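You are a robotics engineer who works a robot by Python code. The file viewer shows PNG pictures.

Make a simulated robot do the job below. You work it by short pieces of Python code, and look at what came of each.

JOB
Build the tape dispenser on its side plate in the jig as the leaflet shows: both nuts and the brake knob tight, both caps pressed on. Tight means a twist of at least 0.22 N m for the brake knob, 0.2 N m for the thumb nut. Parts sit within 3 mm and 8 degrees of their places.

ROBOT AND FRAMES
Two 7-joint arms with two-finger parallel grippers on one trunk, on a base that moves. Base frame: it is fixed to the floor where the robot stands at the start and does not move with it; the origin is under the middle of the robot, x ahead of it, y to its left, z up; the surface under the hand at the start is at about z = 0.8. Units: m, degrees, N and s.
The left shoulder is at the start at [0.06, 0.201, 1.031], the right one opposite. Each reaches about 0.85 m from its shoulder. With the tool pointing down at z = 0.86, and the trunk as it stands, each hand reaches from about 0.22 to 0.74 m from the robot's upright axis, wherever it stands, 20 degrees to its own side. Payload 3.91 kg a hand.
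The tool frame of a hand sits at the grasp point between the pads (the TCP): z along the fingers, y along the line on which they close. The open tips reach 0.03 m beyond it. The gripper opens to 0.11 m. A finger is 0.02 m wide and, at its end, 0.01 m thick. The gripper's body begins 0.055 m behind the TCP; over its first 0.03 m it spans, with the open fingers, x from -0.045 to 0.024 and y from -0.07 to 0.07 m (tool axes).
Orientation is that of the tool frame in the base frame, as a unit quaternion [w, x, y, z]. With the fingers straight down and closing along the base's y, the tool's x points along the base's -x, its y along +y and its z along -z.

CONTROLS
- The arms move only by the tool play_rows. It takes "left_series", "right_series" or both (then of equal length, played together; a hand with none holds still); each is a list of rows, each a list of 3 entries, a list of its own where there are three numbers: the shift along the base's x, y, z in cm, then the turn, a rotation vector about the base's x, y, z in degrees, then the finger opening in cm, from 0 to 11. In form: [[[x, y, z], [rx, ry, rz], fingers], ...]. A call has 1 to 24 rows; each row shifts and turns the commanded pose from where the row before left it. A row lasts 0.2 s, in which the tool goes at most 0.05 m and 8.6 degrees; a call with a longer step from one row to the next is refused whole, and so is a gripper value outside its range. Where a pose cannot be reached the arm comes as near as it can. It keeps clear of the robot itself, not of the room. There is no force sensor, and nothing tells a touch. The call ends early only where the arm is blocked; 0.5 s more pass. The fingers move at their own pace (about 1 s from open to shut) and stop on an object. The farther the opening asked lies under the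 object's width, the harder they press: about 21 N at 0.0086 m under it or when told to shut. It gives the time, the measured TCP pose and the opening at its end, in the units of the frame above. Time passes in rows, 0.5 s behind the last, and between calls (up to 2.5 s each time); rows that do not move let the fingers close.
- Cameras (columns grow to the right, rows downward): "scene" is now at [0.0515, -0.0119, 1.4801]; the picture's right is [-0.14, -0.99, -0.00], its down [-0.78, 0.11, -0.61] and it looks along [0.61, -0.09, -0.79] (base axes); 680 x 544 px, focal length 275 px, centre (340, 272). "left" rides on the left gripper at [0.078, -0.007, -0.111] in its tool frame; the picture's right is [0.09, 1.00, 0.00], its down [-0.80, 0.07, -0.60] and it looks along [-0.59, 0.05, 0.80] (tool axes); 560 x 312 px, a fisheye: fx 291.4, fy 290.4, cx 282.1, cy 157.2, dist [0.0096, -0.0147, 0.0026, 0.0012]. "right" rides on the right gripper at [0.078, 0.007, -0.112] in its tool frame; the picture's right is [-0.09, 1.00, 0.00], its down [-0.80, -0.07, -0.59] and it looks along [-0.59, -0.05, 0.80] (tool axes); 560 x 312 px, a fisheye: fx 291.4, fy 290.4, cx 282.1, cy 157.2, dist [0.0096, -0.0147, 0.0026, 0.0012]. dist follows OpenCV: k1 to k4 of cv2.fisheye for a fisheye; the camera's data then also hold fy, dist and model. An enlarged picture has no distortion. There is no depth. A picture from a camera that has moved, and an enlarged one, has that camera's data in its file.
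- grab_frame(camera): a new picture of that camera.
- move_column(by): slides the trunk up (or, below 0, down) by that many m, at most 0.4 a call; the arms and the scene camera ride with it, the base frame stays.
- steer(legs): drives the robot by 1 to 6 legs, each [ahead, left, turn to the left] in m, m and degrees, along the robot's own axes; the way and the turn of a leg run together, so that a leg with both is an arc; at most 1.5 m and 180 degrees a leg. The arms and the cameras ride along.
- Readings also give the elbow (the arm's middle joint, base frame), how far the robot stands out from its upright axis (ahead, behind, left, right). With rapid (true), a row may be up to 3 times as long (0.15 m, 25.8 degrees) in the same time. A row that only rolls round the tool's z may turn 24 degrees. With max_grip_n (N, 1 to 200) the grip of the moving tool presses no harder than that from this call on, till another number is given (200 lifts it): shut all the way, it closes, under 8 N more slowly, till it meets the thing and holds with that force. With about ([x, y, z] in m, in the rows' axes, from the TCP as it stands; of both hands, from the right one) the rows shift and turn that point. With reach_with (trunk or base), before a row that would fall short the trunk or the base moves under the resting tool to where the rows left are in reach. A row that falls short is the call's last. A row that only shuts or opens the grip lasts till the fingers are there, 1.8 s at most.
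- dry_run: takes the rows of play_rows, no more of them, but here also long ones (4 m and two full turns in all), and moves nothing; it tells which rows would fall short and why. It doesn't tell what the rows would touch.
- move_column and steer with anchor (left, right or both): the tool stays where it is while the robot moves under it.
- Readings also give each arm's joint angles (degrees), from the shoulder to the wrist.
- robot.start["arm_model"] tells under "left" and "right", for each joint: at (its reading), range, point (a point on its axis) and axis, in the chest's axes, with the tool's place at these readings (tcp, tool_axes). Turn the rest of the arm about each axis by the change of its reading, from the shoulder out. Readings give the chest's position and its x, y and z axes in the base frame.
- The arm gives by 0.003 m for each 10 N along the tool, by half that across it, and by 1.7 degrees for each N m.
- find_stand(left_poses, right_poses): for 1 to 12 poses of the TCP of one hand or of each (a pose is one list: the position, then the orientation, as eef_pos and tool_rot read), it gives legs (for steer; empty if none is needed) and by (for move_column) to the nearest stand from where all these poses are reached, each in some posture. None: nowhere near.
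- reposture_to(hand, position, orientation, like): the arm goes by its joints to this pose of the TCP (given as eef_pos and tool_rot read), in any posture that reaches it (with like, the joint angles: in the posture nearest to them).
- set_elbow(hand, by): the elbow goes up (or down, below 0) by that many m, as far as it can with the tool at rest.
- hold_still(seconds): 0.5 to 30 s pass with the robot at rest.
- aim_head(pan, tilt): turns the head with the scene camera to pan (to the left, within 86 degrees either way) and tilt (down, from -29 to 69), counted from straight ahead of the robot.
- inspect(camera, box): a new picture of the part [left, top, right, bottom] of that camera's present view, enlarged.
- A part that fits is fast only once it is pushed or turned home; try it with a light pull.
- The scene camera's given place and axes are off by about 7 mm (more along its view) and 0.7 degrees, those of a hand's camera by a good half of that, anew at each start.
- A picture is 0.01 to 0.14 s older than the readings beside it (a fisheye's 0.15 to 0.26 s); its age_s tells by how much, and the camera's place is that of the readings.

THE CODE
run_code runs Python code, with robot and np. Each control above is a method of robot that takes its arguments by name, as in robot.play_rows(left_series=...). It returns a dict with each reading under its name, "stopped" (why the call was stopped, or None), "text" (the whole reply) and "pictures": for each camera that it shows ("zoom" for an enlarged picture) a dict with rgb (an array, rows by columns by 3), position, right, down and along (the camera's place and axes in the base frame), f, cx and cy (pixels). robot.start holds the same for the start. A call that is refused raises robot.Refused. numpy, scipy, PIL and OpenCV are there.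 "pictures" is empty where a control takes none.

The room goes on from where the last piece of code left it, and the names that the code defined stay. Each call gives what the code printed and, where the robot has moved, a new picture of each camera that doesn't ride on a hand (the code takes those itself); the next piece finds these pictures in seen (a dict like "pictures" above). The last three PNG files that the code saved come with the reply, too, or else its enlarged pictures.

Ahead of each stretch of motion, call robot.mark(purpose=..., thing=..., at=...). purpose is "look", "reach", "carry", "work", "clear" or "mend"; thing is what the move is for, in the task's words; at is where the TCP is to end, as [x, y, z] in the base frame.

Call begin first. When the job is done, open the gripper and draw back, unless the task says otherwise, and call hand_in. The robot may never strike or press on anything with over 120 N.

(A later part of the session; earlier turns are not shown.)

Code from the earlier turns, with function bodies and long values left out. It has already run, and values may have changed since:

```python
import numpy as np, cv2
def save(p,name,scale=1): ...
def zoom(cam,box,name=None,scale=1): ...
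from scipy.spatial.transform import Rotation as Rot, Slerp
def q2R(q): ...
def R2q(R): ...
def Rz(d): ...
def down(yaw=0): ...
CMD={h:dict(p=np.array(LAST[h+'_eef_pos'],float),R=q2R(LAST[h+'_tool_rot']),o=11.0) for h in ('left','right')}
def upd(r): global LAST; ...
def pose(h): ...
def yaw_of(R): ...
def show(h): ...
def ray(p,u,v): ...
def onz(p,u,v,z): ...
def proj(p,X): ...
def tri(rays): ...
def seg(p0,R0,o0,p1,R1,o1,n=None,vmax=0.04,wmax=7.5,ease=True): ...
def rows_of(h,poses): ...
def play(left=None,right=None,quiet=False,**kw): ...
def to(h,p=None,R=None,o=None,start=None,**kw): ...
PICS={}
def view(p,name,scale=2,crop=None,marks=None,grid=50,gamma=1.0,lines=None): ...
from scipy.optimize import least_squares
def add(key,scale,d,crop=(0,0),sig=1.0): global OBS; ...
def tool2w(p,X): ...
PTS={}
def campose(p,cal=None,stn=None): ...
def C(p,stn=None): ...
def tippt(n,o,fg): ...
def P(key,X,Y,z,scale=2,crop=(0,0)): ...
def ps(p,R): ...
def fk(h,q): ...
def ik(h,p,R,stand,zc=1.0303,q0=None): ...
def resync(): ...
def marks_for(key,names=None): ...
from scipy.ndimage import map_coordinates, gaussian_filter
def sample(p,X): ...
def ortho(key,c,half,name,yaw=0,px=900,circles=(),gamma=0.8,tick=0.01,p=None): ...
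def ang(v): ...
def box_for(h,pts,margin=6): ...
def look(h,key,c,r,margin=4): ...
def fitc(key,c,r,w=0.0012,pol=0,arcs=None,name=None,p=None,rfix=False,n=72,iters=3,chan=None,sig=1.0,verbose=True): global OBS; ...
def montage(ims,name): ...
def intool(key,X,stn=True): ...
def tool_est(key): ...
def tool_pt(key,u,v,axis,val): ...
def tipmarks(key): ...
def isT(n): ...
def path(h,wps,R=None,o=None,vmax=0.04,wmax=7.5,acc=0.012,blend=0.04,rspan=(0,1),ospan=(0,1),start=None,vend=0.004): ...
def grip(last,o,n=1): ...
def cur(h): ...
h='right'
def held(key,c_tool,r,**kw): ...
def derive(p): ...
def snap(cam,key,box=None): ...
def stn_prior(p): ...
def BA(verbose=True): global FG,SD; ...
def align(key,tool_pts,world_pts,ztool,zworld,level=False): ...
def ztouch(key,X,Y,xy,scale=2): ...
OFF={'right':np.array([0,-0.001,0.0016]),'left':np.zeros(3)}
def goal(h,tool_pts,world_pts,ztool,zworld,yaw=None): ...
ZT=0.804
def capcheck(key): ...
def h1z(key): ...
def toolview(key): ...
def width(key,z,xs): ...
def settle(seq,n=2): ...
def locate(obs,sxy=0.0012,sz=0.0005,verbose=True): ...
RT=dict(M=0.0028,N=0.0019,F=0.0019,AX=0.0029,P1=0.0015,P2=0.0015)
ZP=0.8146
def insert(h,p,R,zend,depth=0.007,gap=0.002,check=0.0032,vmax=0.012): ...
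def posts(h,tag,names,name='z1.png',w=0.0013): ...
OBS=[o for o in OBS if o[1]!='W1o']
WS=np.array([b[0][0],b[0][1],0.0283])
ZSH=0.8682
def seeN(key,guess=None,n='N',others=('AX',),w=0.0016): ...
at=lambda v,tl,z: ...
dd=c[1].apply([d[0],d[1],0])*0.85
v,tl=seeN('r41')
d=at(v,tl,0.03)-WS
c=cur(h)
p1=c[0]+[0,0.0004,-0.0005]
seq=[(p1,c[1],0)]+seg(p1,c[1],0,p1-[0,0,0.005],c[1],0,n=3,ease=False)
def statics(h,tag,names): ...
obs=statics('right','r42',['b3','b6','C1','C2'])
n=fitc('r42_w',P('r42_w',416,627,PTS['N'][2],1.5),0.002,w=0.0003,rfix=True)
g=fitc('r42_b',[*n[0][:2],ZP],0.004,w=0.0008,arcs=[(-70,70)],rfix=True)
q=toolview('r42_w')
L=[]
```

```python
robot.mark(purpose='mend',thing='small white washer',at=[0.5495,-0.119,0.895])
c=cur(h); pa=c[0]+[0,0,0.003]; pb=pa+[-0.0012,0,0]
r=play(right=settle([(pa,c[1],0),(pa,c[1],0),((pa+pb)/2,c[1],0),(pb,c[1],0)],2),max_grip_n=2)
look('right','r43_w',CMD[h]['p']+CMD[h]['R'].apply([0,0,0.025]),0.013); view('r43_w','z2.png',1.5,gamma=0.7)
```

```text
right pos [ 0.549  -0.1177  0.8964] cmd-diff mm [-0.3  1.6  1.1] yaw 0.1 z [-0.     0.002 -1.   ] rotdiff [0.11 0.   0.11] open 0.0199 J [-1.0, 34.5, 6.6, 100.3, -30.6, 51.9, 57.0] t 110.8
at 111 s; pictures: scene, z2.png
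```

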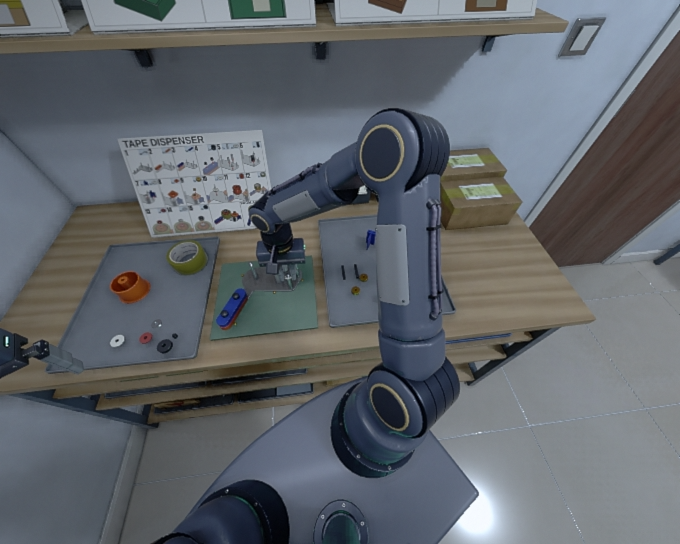

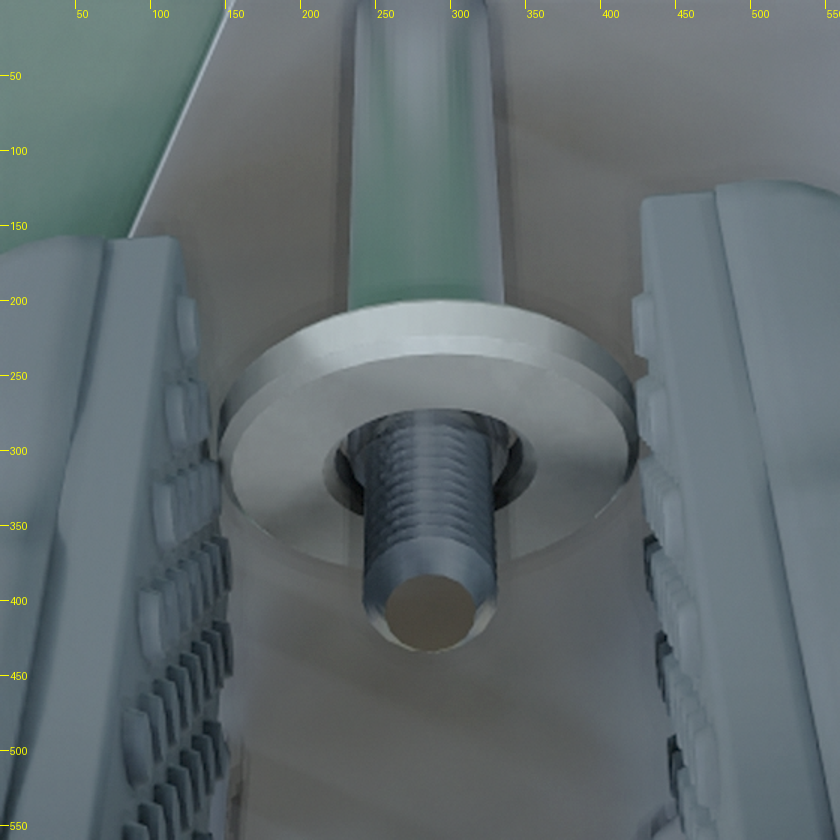

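```python
def fit3d(key,c0,tilt0,circles,w=0.0008,zfix=None,name=None,iters=4):
    """pose (centre, tilt about tool y and x) of a ring in the tool frame; circles: (r, dz, arcs; 0 = toward the camera)"""
    q=toolview(key); x=np.r_[c0,np.radians(tilt0),0.0]
    def pts(x,r,dz,an,dr=0): 
        an=np.radians(an); return x[:3]+Rot.from_rotvec([x[4],x[3],0]).apply(np.stack([(r+dr)*np.cos(an),(r+dr)*np.sin(an),dz+0*an],1))
    for it in range(iters):
        E=[]; ww=max(w/1.6**it,0.00025); s=np.linspace(-ww,ww,41)
        for r,dz,arcs in circles:
            an=np.concatenate([np.arange(a,b+1,4.) for a,b in arcs]); I=np.stack([sample(q,pts(x,r,dz,an,d)) for d in s],1)
            g=np.linalg.norm(np.gradient(gaussian_filter(np.log(I+12),(0.7,1.5,0),mode='nearest'),axis=1),axis=2); j=g[:,2:-2].argmax(1)+2
            E.append(proj(q,pts(x,r,dz,an,s[j])))
        def f(y):
            out=[]; Rw=Rot.from_rotvec([y[4],y[3],0]); n=Rw.apply([0,0,1])
            for (r,dz,_),uv in zip(circles,E):
                D=((uv[:,:1]-q['cx'])/q['f'])*q['right']+((uv[:,1:]-q['cy'])/q['f'])*q['down']+q['along']; cc=y[:3]+n*dz
                X=q['position']+D*(((cc-q['position'])@n)/(D@n))[:,None]; out.append((np.linalg.norm(X-cc,axis=1)-r)/0.00008)
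            return np.concatenate(out+[[(y[2]-(c0[2] if zfix is None else zfix))/(0.002 if zfix is None else 0.00002)]])
        so=least_squares(f,x,x_scale=[1e-3]*3+[.01,.01],loss='soft_l1'); x=so.x
    print(key,'centre',(x[:3]*1000).round(2),'tilt',np.degrees(x[3:]).round(1),'mad',np.median(np.abs(so.fun)).round(2))
    if name: view(key,name,1.6,gamma=0.7,lines=[proj(q,pts(x,r,dz,np.arange(a,b+1,4.)))-0.5 for r,dz,arcs in circles for a,b in arcs])
    return x
WC=[(0.00505,-0.0015,[(-110,110)]),(0.00935,-0.0015,[(-60,60)]),(0.01,0.00085,[(-60,60)]),(0.01,-0.00085,[(-60,60),(115,140),(220,245)])]
fit3d('r39_w',[-0.00025,0,0.0268],0,WC,w=0.0004,name='z1.png'); fit3d('r39_w',[-0.00025,0,0.0268],0,WC,w=0.0004,zfix=0.0268)
fit3d('r42_w',[-0.0008,0,0.0268],20,WC,w=0.0005); fit3d('r43_w',[-0.0013,0,0.0268],20,WC,w=0.0005,name='z2.png'); fit3d('r43_w',[-0.0013,0,0.0268],20,WC,w=0.0005,zfix=0.0268)
def postpos(key,n='N',marks=('b3','b6','C2'),guess=None):
    obs=statics(h,key,marks); locate(obs,sz=0.0008); o=posts(h,key,[n],name='z3.png',w=0.002)[0]; v=intool(key+n,o[2]); print(n,'shift',((o[2]-PTS[n])*1000).round(2),'top in tool',(v*1000).round(2)); return v,o[2]
v,_=postpos('r43')
```

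```text
r39_w centre [-0.76 -0.   27.82] tilt [ 1. -1.] mad 0.44
r39_w centre [-0.23  0.03 26.8 ] tilt [ 1.6 -1. ] mad 0.57
r42_w centre [-0.51  0.05 26.91] tilt [23.6 -0.5] mad 0.64
r43_w centre [ 0.2   0.11 25.21] tilt [25.2  0.1] mad 1.27
r43_w centre [-0.78 -0.04 26.8 ] tilt [23.3  0.6] mad 1.24
fit r43b3 [ 0.54031 -0.07155  0.81473] d 5.88 mad 0.045 n 72
fit r43b6 [0.61063 0.02721 0.81544] d 5.76 mad 0.037 n 72
fit r43C2 [ 0.59398 -0.4628   0.8083 ] d 6.61 mad 0.030 n 72
located; residual mm [ 0.02  0.28 -0.01 -0.2  -0.01 -0.01] off [0.4 0.7 0.5] tilt [-0.001  -0.0011]
fit r43N [ 0.55031 -0.11862  0.88347] d 3.94 mad 0.012 n 72
N shift [-0.57  0.72  0.  ] top in tool [-0.64 -0.03 12.38]
at 111 s; pictures: t.png, z1.png, z3.png
```

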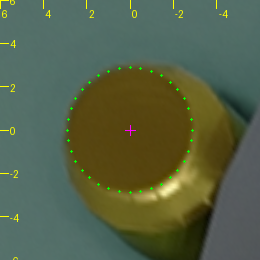

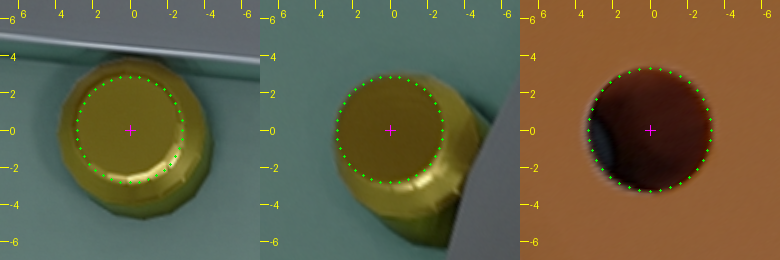

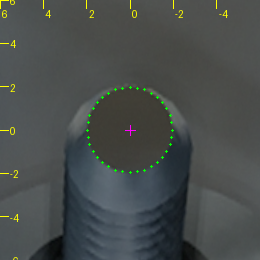

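```python
c=cur(h); pa=c[0]+[0,0,0.004]; pb=pa+[-0.00085,0,0]
seq=[(c[0]+[0,0,0.002],c[1],0),(pa,c[1],0),(pb,c[1],0),(pb-[0,0,0.0005],c[1],0)]
r=play(right=settle(seq,2))
look('right','r44_w',CMD[h]['p']+CMD[h]['R'].apply([0,0,0.025]),0.013)
x=fit3d('r44_w',[-0.0013,0,0.0278],23,WC,w=0.0008,zfix=0.0278)
v,_=postpos('r44'); print('c',((x[:2]-v[:2])*1000).round(2)); view('r44_w','z2.png',1.5,gamma=0.7)
```

```text
right pos [ 0.5484 -0.1194  0.8998] cmd-diff mm [-0.1 -0.1  1. ] yaw 0.1 z [-0.002 -0.    -1.   ] rotdiff [0.   0.11 0.11] open 0.02 J [-1.2, 34.1, 6.7, 100.2, -30.4, 52.5, 56.9] t 112.1
r44_w centre [-1.47 -0.03 27.81] tilt [21.7 -0.2] mad 1.59
fit r44b3 [ 0.54074 -0.07213  0.81473] d 5.40 mad 0.021 n 72
fit r44b6 [0.61047 0.02618 0.81544] d 5.75 mad 0.038 n 72
fit r44C2 [ 0.59431 -0.4619   0.8083 ] d 6.59 mad 0.026 n 72
located; residual mm [ 0.04  0.13 -0.01 -0.13 -0.01 -0.  ] off [-0.1  0.6  0.6] tilt [-0.0026 -0.002 ]
fit r44N [ 0.55    -0.11889  0.88347] d 3.93 mad 0.012 n 71
N shift [-0.88  0.44  0.  ] top in tool [-1.68 -0.23 15.89]
c [0.21 0.2 ]
at 112 s; pictures: scene, z1.png, z3.png, z2.png
```

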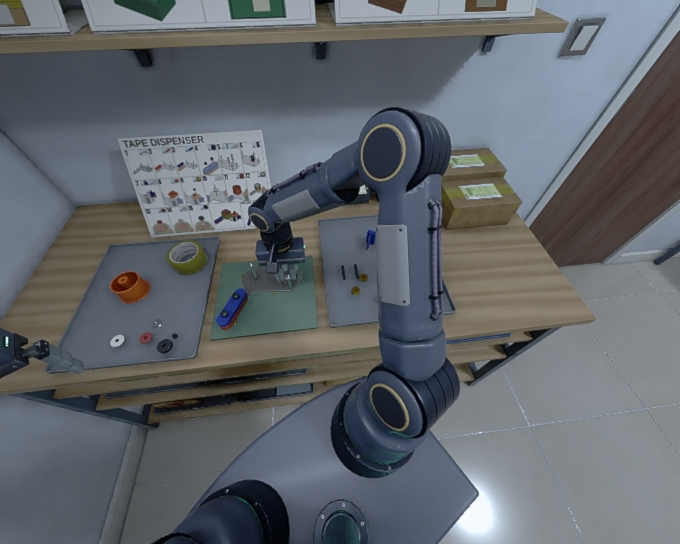

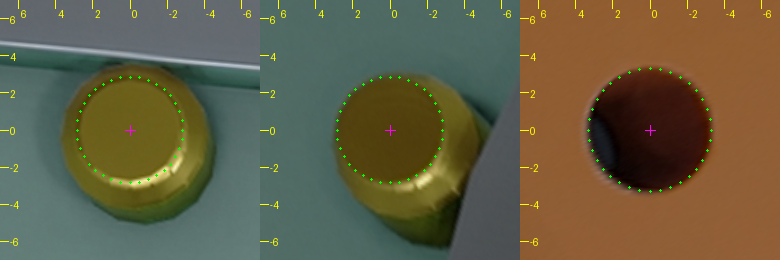

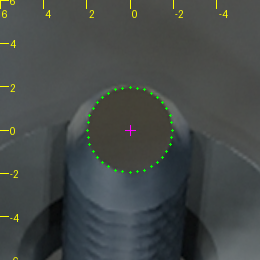

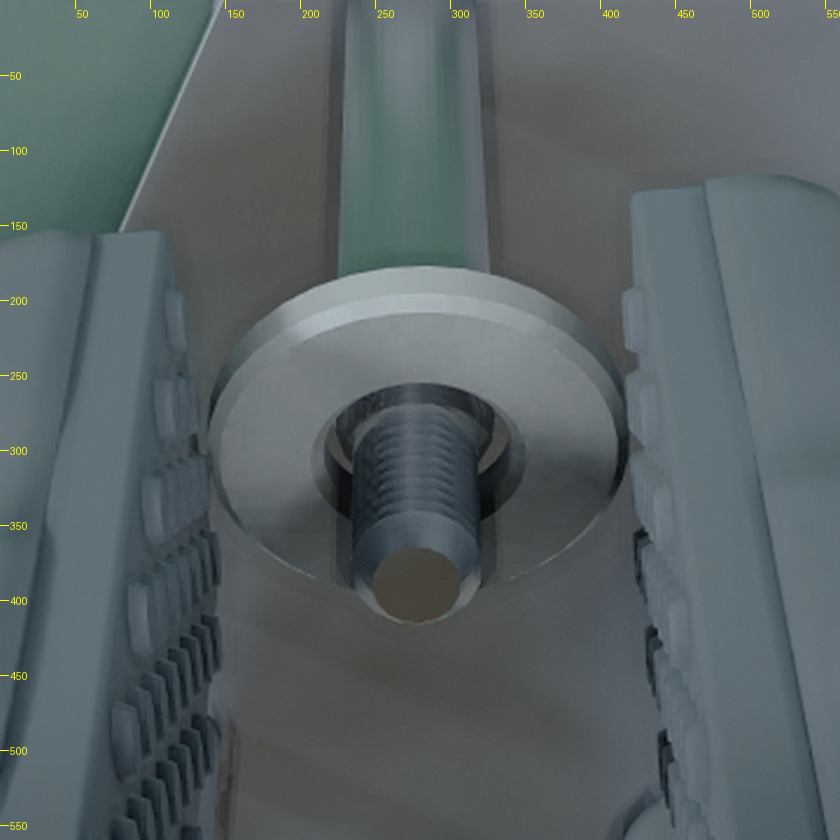

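```python
for z,t in ((0.0278,10),(0.030,15),(0.031,20)):
    x0=-0.0015; x=fit3d('r44_w',[x0,0,z],t,WC,w=0.0012,iters=7,name='z2.png')
ps_=intool('r44N',[0.55,-0.11889,ZSH]); q=toolview('r44_w'); an=np.radians(np.arange(0,361,5))
view('r44_w','z1.png',2,gamma=0.55,lines=[proj(q,ps_+np.stack([0.004*np.cos(an),0.004*np.sin(an),0*an],1))-.5]); print(ps_)
snap('left','l10_n',[0,70,50,120]); view('l10_n','z3.png',2,gamma=0.7)
```

```text
r44_w centre [-7.000e-01 -2.000e-02  2.744e+01] tilt [16.  -0.1] mad 0.61
r44_w centre [-7.100e-01 -2.000e-02  2.747e+01] tilt [16.  -0.1] mad 0.55
r44_w centre [-0.4   0.13 26.6 ] tilt [15.  -1.6] mad 0.73
[-0.00171712 -0.00020007  0.0311556 ]
at 112 s; pictures: z2.png, z1.png, z3.png
```

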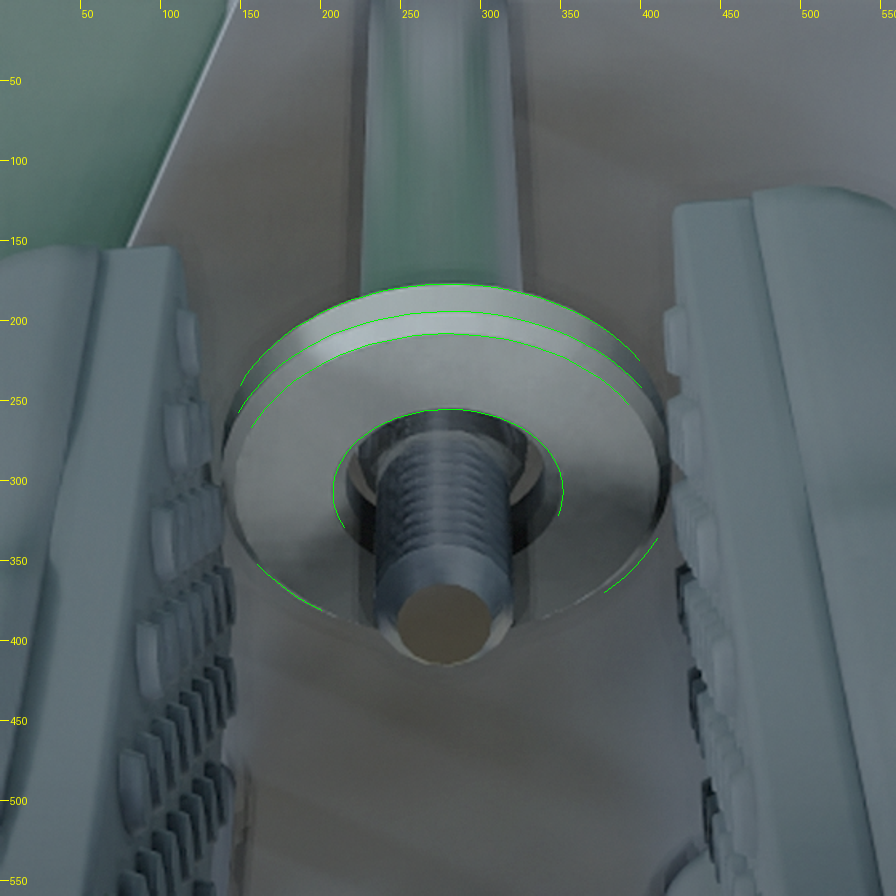

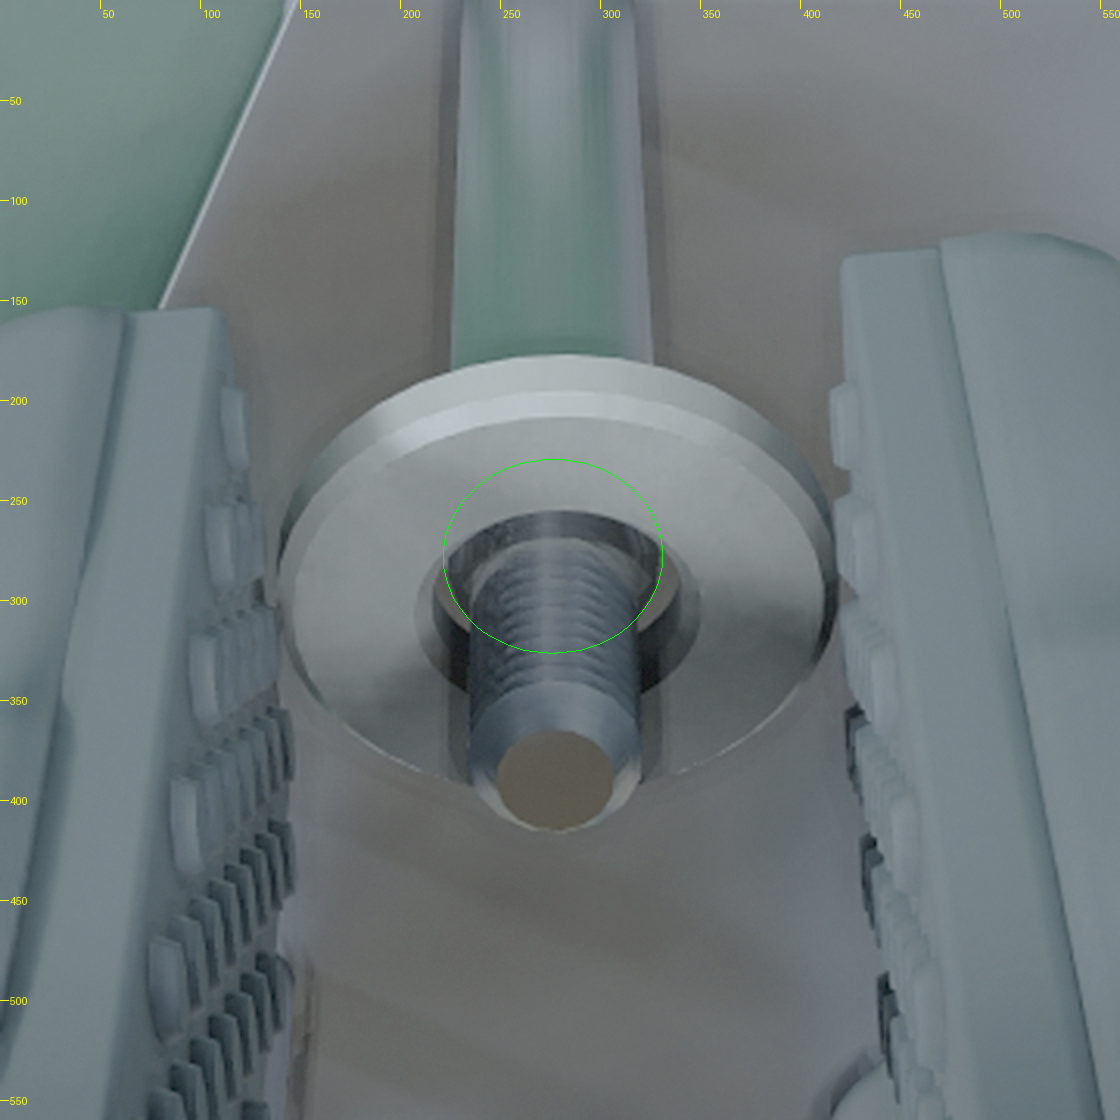

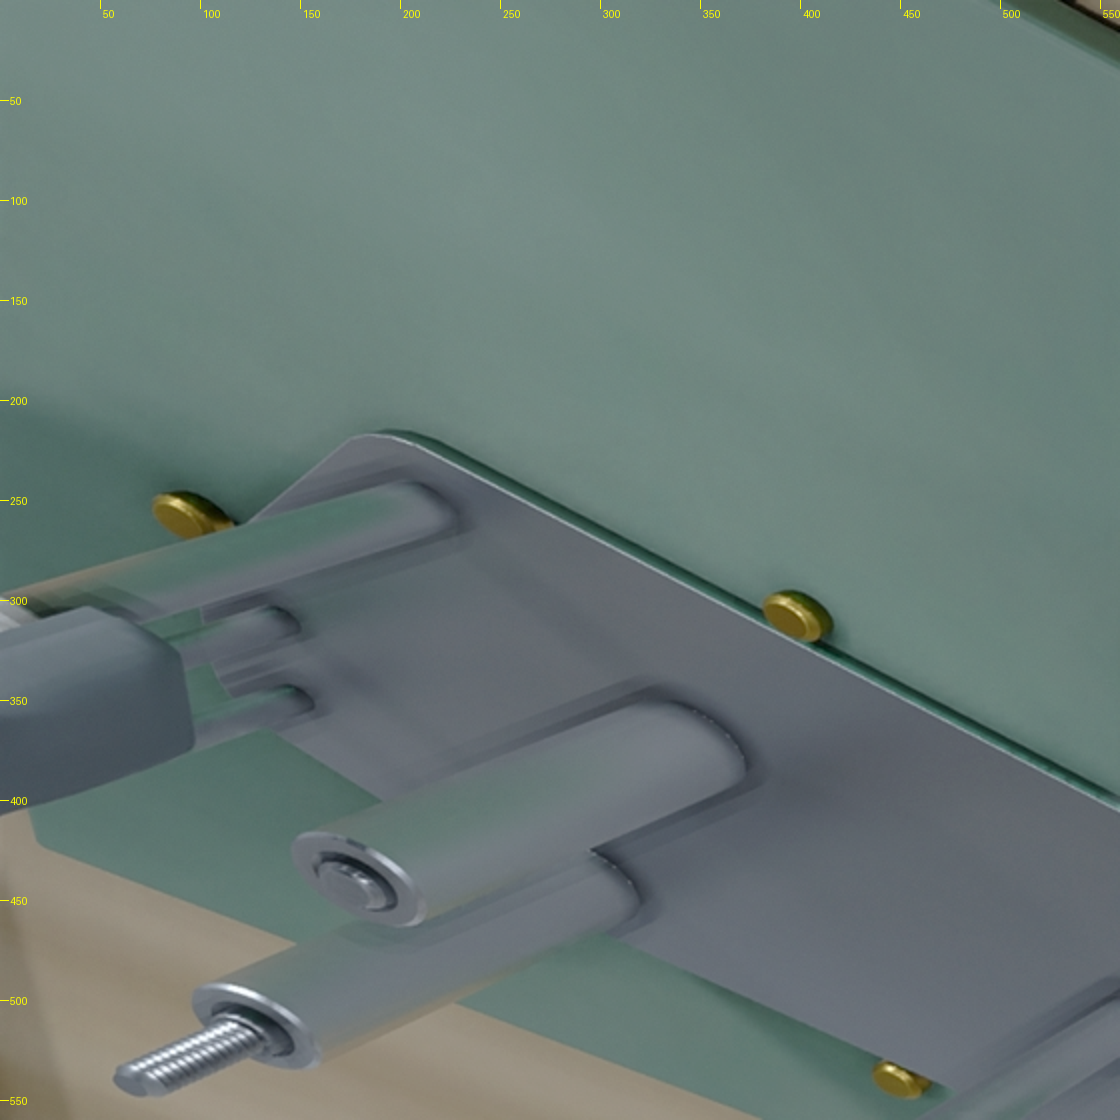

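```python
c=cur(h); f=lambda dx,dy,dz:(c[0]+np.array([dx,dy,dz])/1000,c[1],0)
seq=[f(0.3,-0.1,-1.0),f(0.5,-0.15,-1.8),f(0.75,-0.15,-2.4),f(0.85,-0.15,-3.4),f(0.85,-0.15,-5)]
r=play(right=settle(seq,2))
look('right','r45_w',CMD[h]['p']+CMD[h]['R'].apply([0,0,0.025]),0.013)
x=fit3d('r45_w',[-0.0007,0,0.0274],8,WC,w=0.0012,iters=7)
v,_=postpos('r45'); print('c',((x[:2]-v[:2])*1000).round(2)); view('r45_w','z2.png',1.5,gamma=0.7)
```

```text
right pos [ 0.5495 -0.1187  0.8946] cmd-diff mm [0.2 0.7 0.8] yaw 0.1 z [ 0.  0. -1.] rotdiff [0.   0.   0.11] open 0.02 J [-1.1, 34.6, 6.5, 100.4, -30.6, 51.7, 57.0] t 113.6
r45_w centre [-0.7  -0.03 27.42] tilt [12.5 -0.4] mad 0.47
fit r45b3 [ 0.5393  -0.07131  0.81473] d 5.61 mad 0.040 n 72
fit r45b6 [0.60922 0.02723 0.81544] d 5.76 mad 0.033 n 72
fit r45C2 [ 0.59295 -0.46282  0.8083 ] d 6.61 mad 0.030 n 72
located; residual mm [ 0.01  0.12 -0.01 -0.11 -0.01 -0.01] off [-0.4  0.2  0.4] tilt [-0.0016 -0.0012]
fit r45N [ 0.55001 -0.11907  0.88347] d 3.93 mad 0.011 n 72
N shift [-0.87  0.26  0.  ] top in tool [-1.16  0.18 10.76]
c [ 0.45 -0.2 ]
at 114 s; pictures: scene, z1.png, z3.png, z2.png
```

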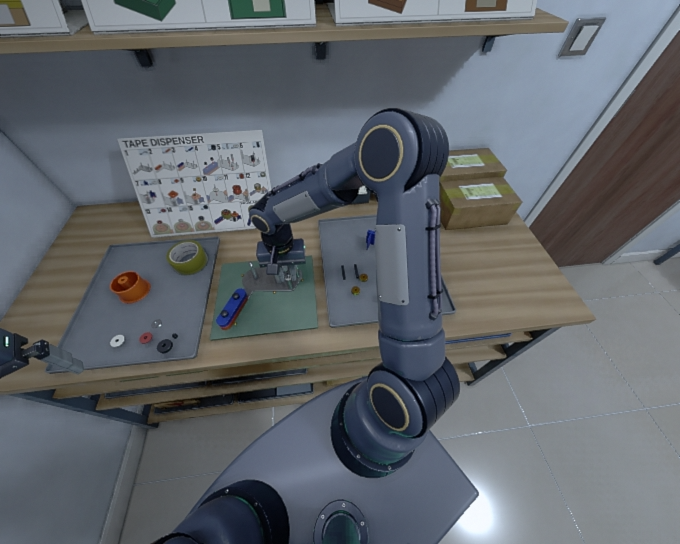

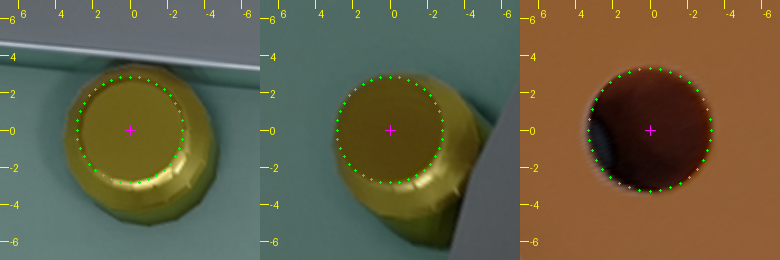

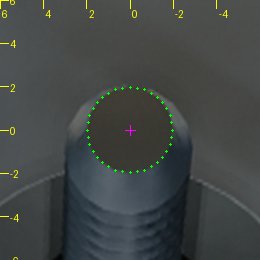

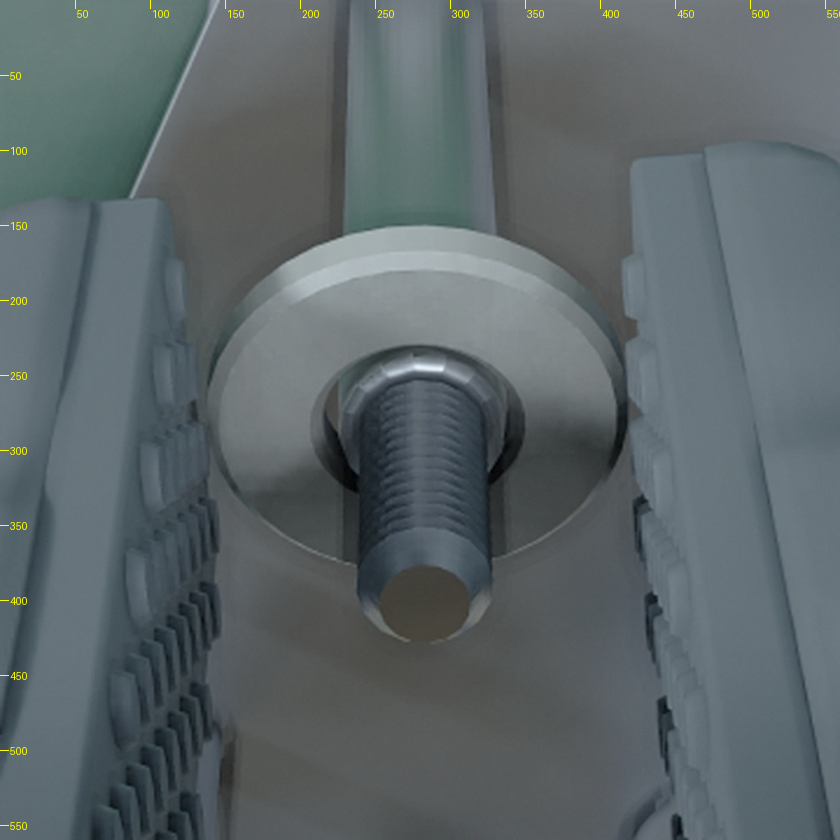

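```python
robot.mark(purpose='carry',thing='small white washer',at=[0.55,-0.119,0.8453])
c=cur(h); r=play(right=settle(path(h,[[c[0][0]+0.0003,c[0][1]+0.0001,0.8448]],vmax=0.008,acc=0.002,vend=0.002),1))
look('right','r46_w',CMD[h]['p']+CMD[h]['R'].apply([0,0,0.02]),0.016)
x=fit3d('r46_w',[-0.0007,0,0.0274],8,WC,w=0.0012,iters=7); view('r46_w','z2.png',1.5,gamma=0.7); print(PICS['r46_w']['tp'])
```

```text
right pos [ 0.5498 -0.1182  0.8461] cmd-diff mm [0.2 1.1 1.3] yaw 0.1 z [ 0.  0. -1.] rotdiff [0.   0.   0.11] open 0.02 J [-0.7, 40.3, 3.9, 101.6, -33.2, 44.4, 58.9] t 115.8
r46_w centre [-7.400e-01 -1.000e-02  2.717e+01] tilt [ 5.6 -0.9] mad 0.32
[ 0.54934782 -0.11899524  0.84605072]
at 116 s; pictures: scene, z2.png
```

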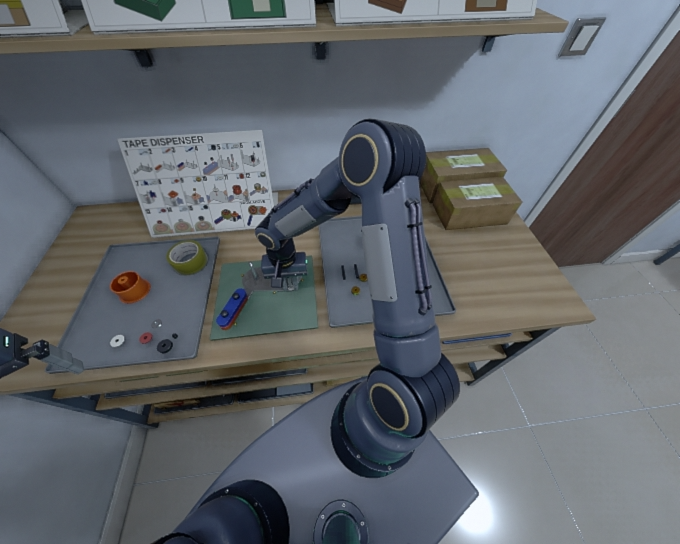

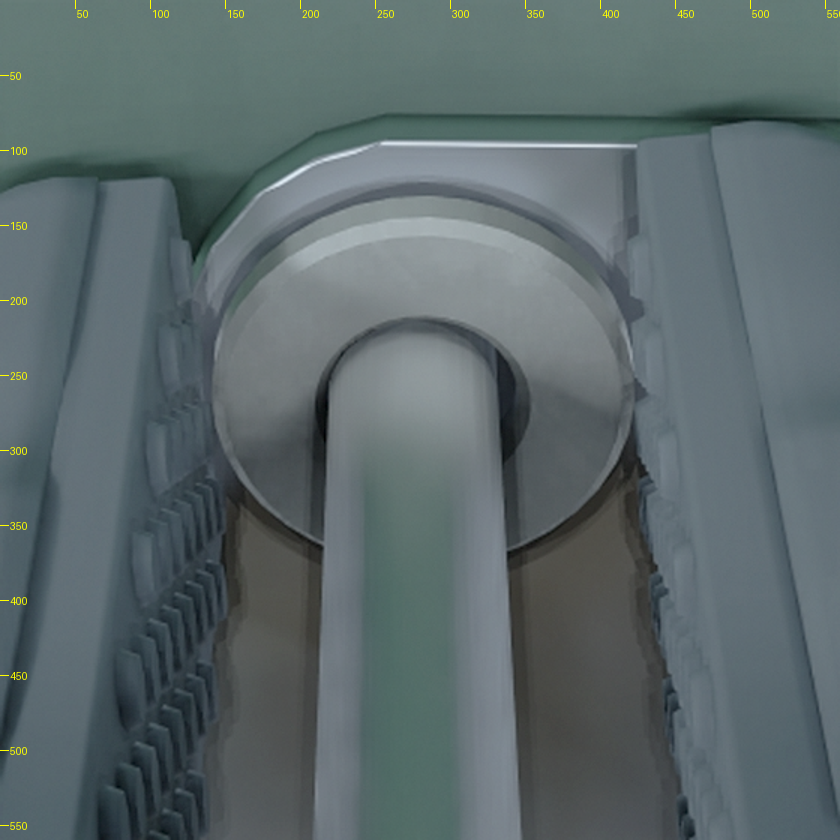

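```python
robot.mark(purpose='clear',thing='small white washer',at=[0.55,-0.119,0.93])
r=play(right=grip(cur(h),2.7),quiet=True,max_grip_n=200)
look('right','r47_w',CMD[h]['p']+CMD[h]['R'].apply([0,0,0.02]),0.016); x=fit3d('r47_w',[-0.0007,0,0.029],0,WC,w=0.0012,iters=7); view('r47_w','z3.png',1.2,gamma=0.7)
ro=PTS['RO']
robot.mark(purpose='reach',thing='black roller',at=[ro[0],ro[1],0.854])
p0=CMD[h]['p']
r=play(right=settle(path(h,[[p0[0],p0[1],0.95],[ro[0]-0.001,ro[1],0.94],[ro[0]-0.001,ro[1],0.887]],blend=0.03,o=4.2,ospan=(0.25,0.6),vend=0.003)))
look('right','r48_t',[PTS['RO'],[*PTS['RO'][:2],ZT]],0.017); view('r48_t','z2.png',1.8,gamma=0.55,marks=marks_for('r48_t',['RO']))
view(snap('right','r48'),'z1.png',2,gamma=0.8)
```

```text
r47_w centre [ 2.37  0.45 20.72] tilt [-15.  -19.8] mad 1.49
right pos [ 0.4736 -0.3923  0.8884] cmd-diff mm [-0.5  0.5  1.4] yaw 0.1 z [ 0.002  0.004 -1.   ] rotdiff [ 0.23 -0.11  0.11] open 0.0419 J [26.6, 5.1, -8.9, 128.8, -25.9, 36.9, 14.0] t 119.8
at 120 s; pictures: scene, z3.png, z2.png, z1.png
```

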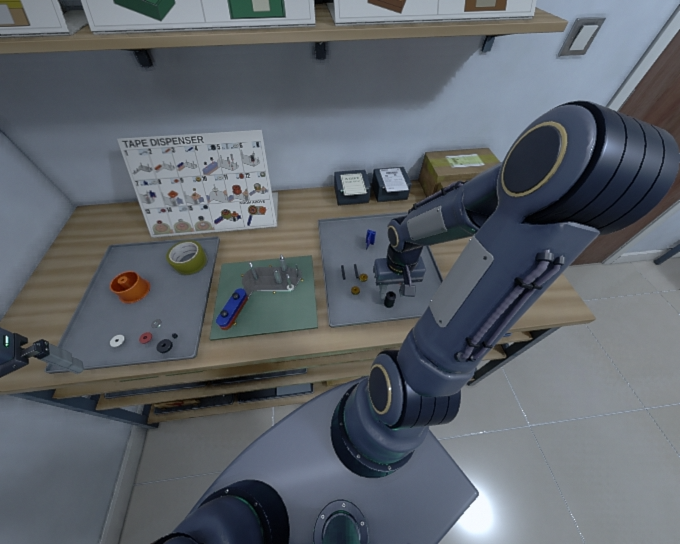

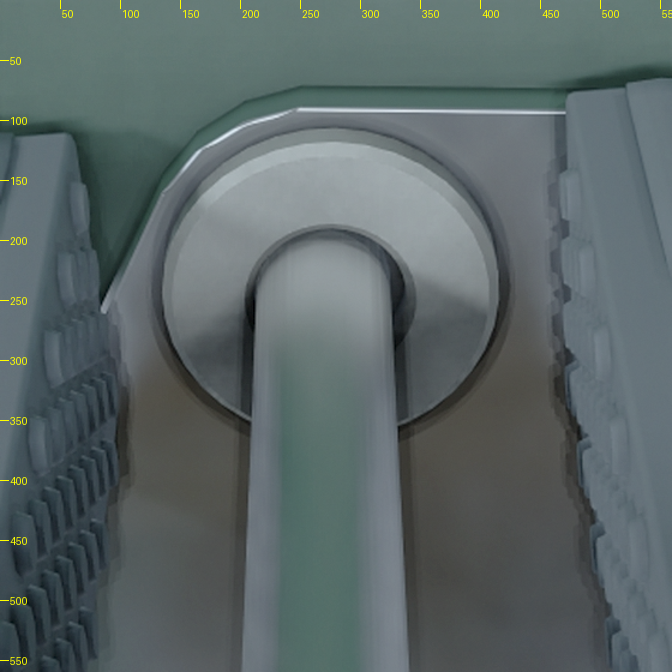

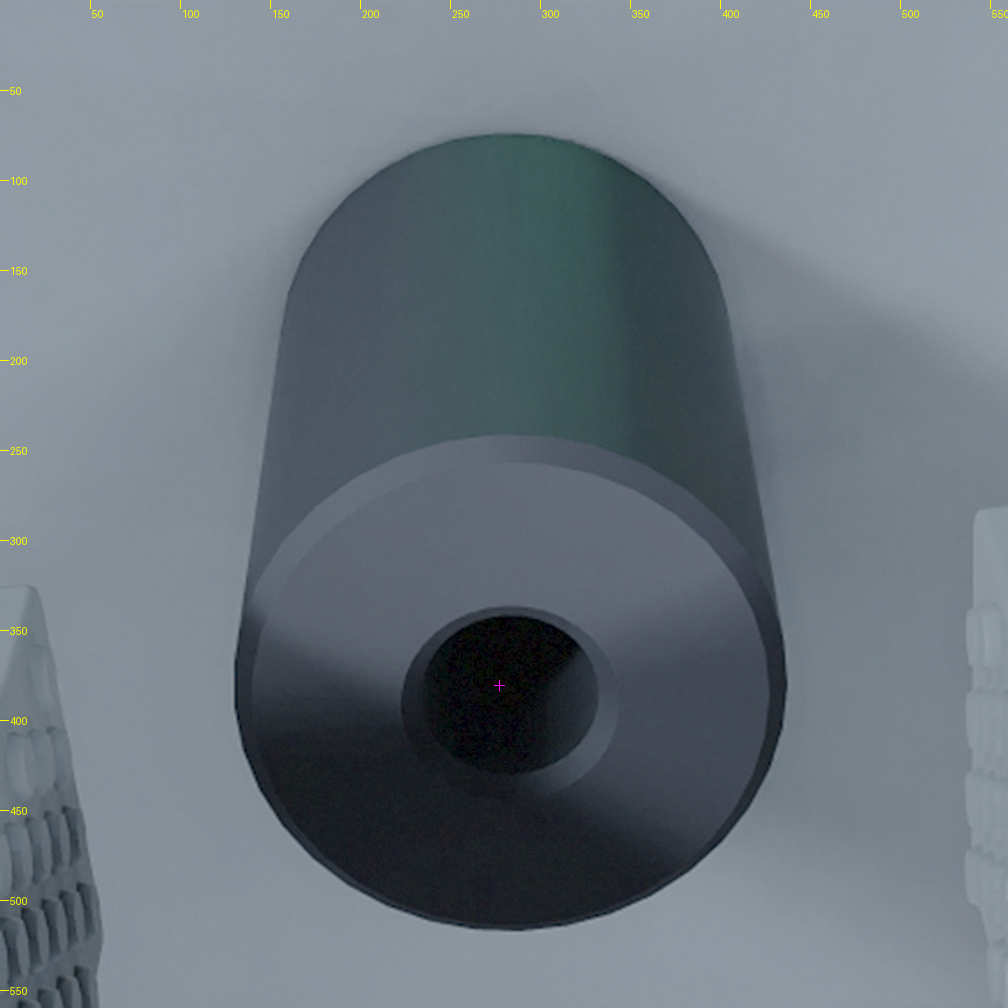

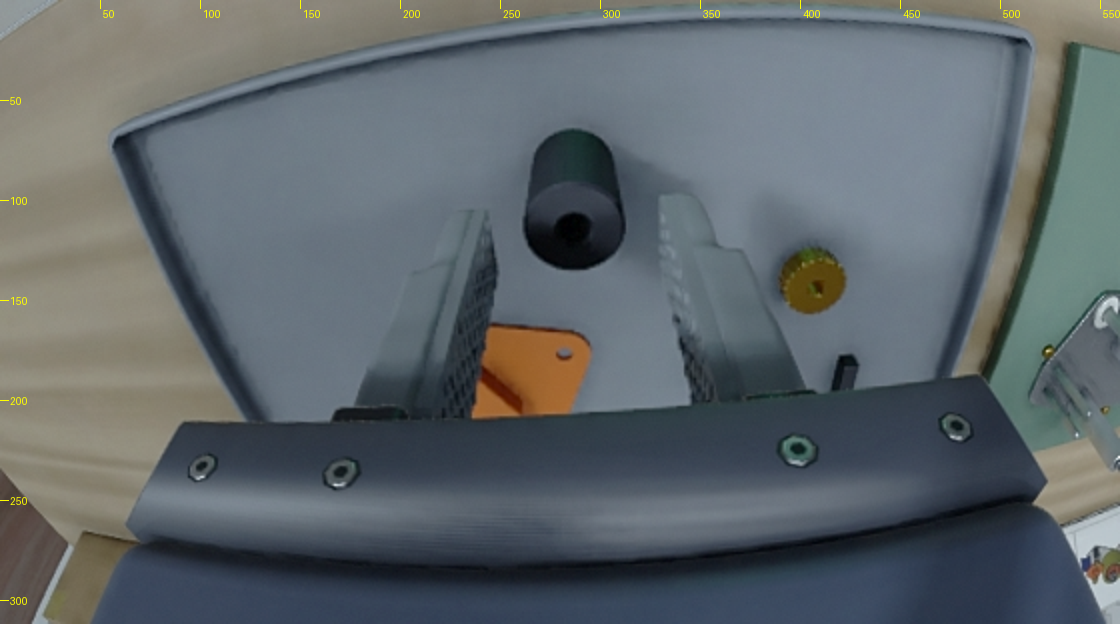

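```python
a=fitc('r48_t',P('r48_t',511,694,PTS['RO'][2],1.8),0.00445,w=0.0004,pol=1,name='RO')
for o in statics('right','r48',['C1','b4']):
    u,v=proj(C(o[0]),o[2]); OBS.append((o[0],o[1],float(u),float(v),1.5))
BA(['RO','C1','b4']); print(tool_est('r48_t')[0]-CMD[h]['p'])
o_=fitc('r48_t',PTS['RO'],0.014,w=0.0005,arcs=[(-60,60),(100,260)]); b=fitc('r48_t',[*PTS['RO'][:2],ZT+0.001],o_[1],w=0.001,arcs=[(-55,55)],rfix=True)
p,R=align('r48_t',[[0,0,0]],[PTS['RO']],0.004,PTS['RO'][2])
seq=path(h,[p+[0,0,0.02],p],R=R,o=3.6,acc=0.008,blend=0.005); seq+=grip(seq[-1],0)
r=play(right=seq)
look('right','r49_t',[CMD[h]['p']+CMD[h]['R'].apply([0,0,z]) for z in (0,0.05)],0.016)
obs=statics('right','r49',['C1','b4']); locate(obs,sz=0.0006)
zt=intool('r49_t',PTS['RO'])[2]; zb=intool('r49_t',[*PTS['RO'][:2],ZT])[2]
t=held('r49_t',[0,0,zt],0.00445,w=0.002,pol=1); i1=held.im; t2=held('r49_t',t[0],0.014,w=0.0005,arcs=[(-50,50),(130,230)]); i2=held.im
b=held('r49_t',[t[0][0],t[0][1],zb-0.001],0.014,w=0.001,arcs=[(-55,55)],rfix=True); montage([i1,i2,held.im],'z2.png')
```

```text
fit RO [ 0.47574 -0.39234  0.85085] d 9.00 mad 0.008 n 62
fit r48C1 [ 0.55656 -0.40242  0.80861] d 6.74 mad 0.023 n 72
fit r48b4 [ 0.57404 -0.1526   0.81552] d 6.20 mad 0.104 n 62
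rms 0.35 big []
right rot deg [ 0.13 -0.62 -0.17] t mm [-1.5 -0.1 10.2] sd [0.08 0.05 0.03] [0.1 0.3 0.5]
RO [ 0.4752 -0.3927  0.8509] [0.3 0.2 0.6]
C1 [ 0.5557 -0.4027  0.8087] [0.4 0.3 0.6]
b4 [ 0.576  -0.1511  0.8144] [0.5 0.4 0.9]
[-0.00079018  0.00050811  0.00137899]
fit r48_t [ 0.47516 -0.39263  0.85093] d 27.95 mad 0.016 n 41
fit r48_t [ 0.47581 -0.39254  0.805  ] d 27.95 mad 0.015 n 23
shift mm [  1.86  -0.44 -33.45] turn 0.00
right pos [ 0.4761 -0.3918  0.8537] cmd-diff mm [0.1 1.4 0.2] yaw 0.1 z [-0.     0.002 -1.   ] rotdiff [0.11 0.   0.11] open 0.0272 J [27.5, 11.6, -10.5, 129.4, -28.2, 29.8, 15.8] t 121.7
fit r49C1 [ 0.55526 -0.40252  0.80874] d 6.67 mad 0.033 n 72
fit r49b4 [ 0.57776 -0.14944  0.81442] d 6.01 mad 0.122 n 48
located; residual mm [-0.01  0.08 -0.01 -0.04] off [0.6 0.5 0.6] tilt [-0.0007 -0.0009]
held [ 0.89 -0.    3.18] d 8.92
held [0.93 0.   3.18] d 27.81
held [-3.000e-02  1.000e-01  4.911e+01] d 28.00
at 122 s; pictures: scene, t.png, z1.png, z2.png
```

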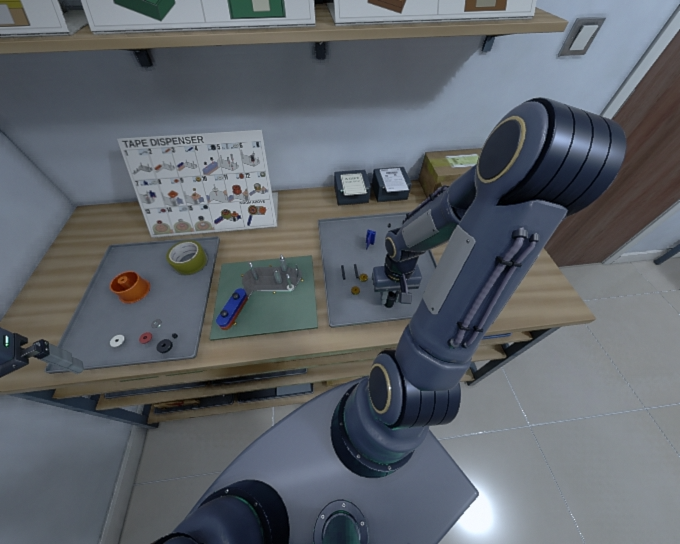

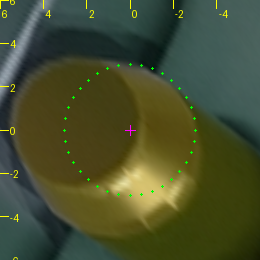

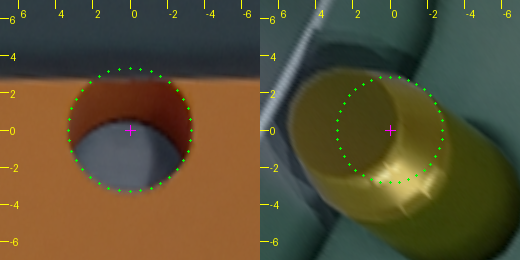

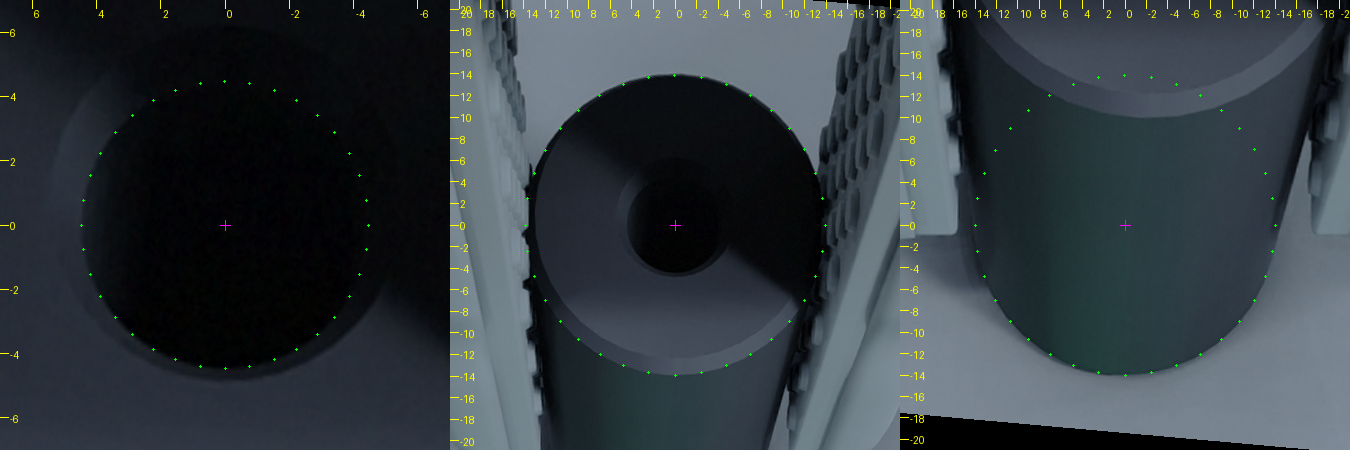

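```python
OBS=[o for o in OBS if o[0]!='r48b4']; BA(['b4'])
RB=np.array([0.00055,0.00005,0.0488]); OFF['right']=np.array([0.0,0.0005,0.0006]); Nn=np.array([0.5500,-0.1191,PTS['N'][2]])
p,R=goal(h,[RB],[Nn],RB[2],Nn[2]+0.003,yaw=0)
robot.mark(purpose='carry',thing='black roller',at=[p[0],p[1],0.867])
p0=CMD[h]['p']
r=play(right=settle(path(h,[[p0[0],p0[1],0.96],[p[0],p[1],0.975],p],R=R,blend=0.025,vend=0.003)))
obs=statics(h,'r50',['b3','b6','C2']); locate(obs,sz=0.0008)
look('right','r50_b',[[*Nn[:2],ZP],CMD[h]['p']+CMD[h]['R'].apply([0,0,0.05])],0.016); view('r50_b','z2.png',1.8,gamma=0.6)
obs=posts(h,'r50',['AX'],w=0.002,name='z3.png'); print('AX shift',(obs[0][2]-PTS['AX'])*1000)
```

```text
rms 0.34 big []
right rot deg [ 0.14 -0.63 -0.18] t mm [-1.5 -0.1 10.2] sd [0.08 0.05 0.03] [0.1 0.3 0.5]
b4 [ 0.5758 -0.1512  0.8156] [0.9 0.4 1.4]
right pos [ 0.5506 -0.1186  0.936 ] cmd-diff mm [0.  1.  1.3] yaw 0.1 z [-0.     0.002 -1.   ] rotdiff [0.11 0.   0.11] open 0.0271 J [0.2, 30.9, 10.5, 98.0, -29.8, 58.5, 56.3] t 125.0
fit r50b3 [ 0.54044 -0.07208  0.81478] d 5.86 mad 0.056 n 72
fit r50b6 [0.61075 0.02698 0.81551] d 5.78 mad 0.034 n 72
fit r50C2 [ 0.59473 -0.46377  0.80835] d 6.62 mad 0.029 n 72
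located; residual mm [ 0.08  0.28 -0.04 -0.27 -0.01 -0.01] off [0.1 1.2 0.4] tilt [-0.0022 -0.0007]
fit r50AX [ 0.59178 -0.0175   0.8946 ] d 5.87 mad 0.016 n 72
AX shift [-1.23289186  0.54033674  0.        ]
at 125 s; pictures: scene, z1.png, z2.png, z3.png
```

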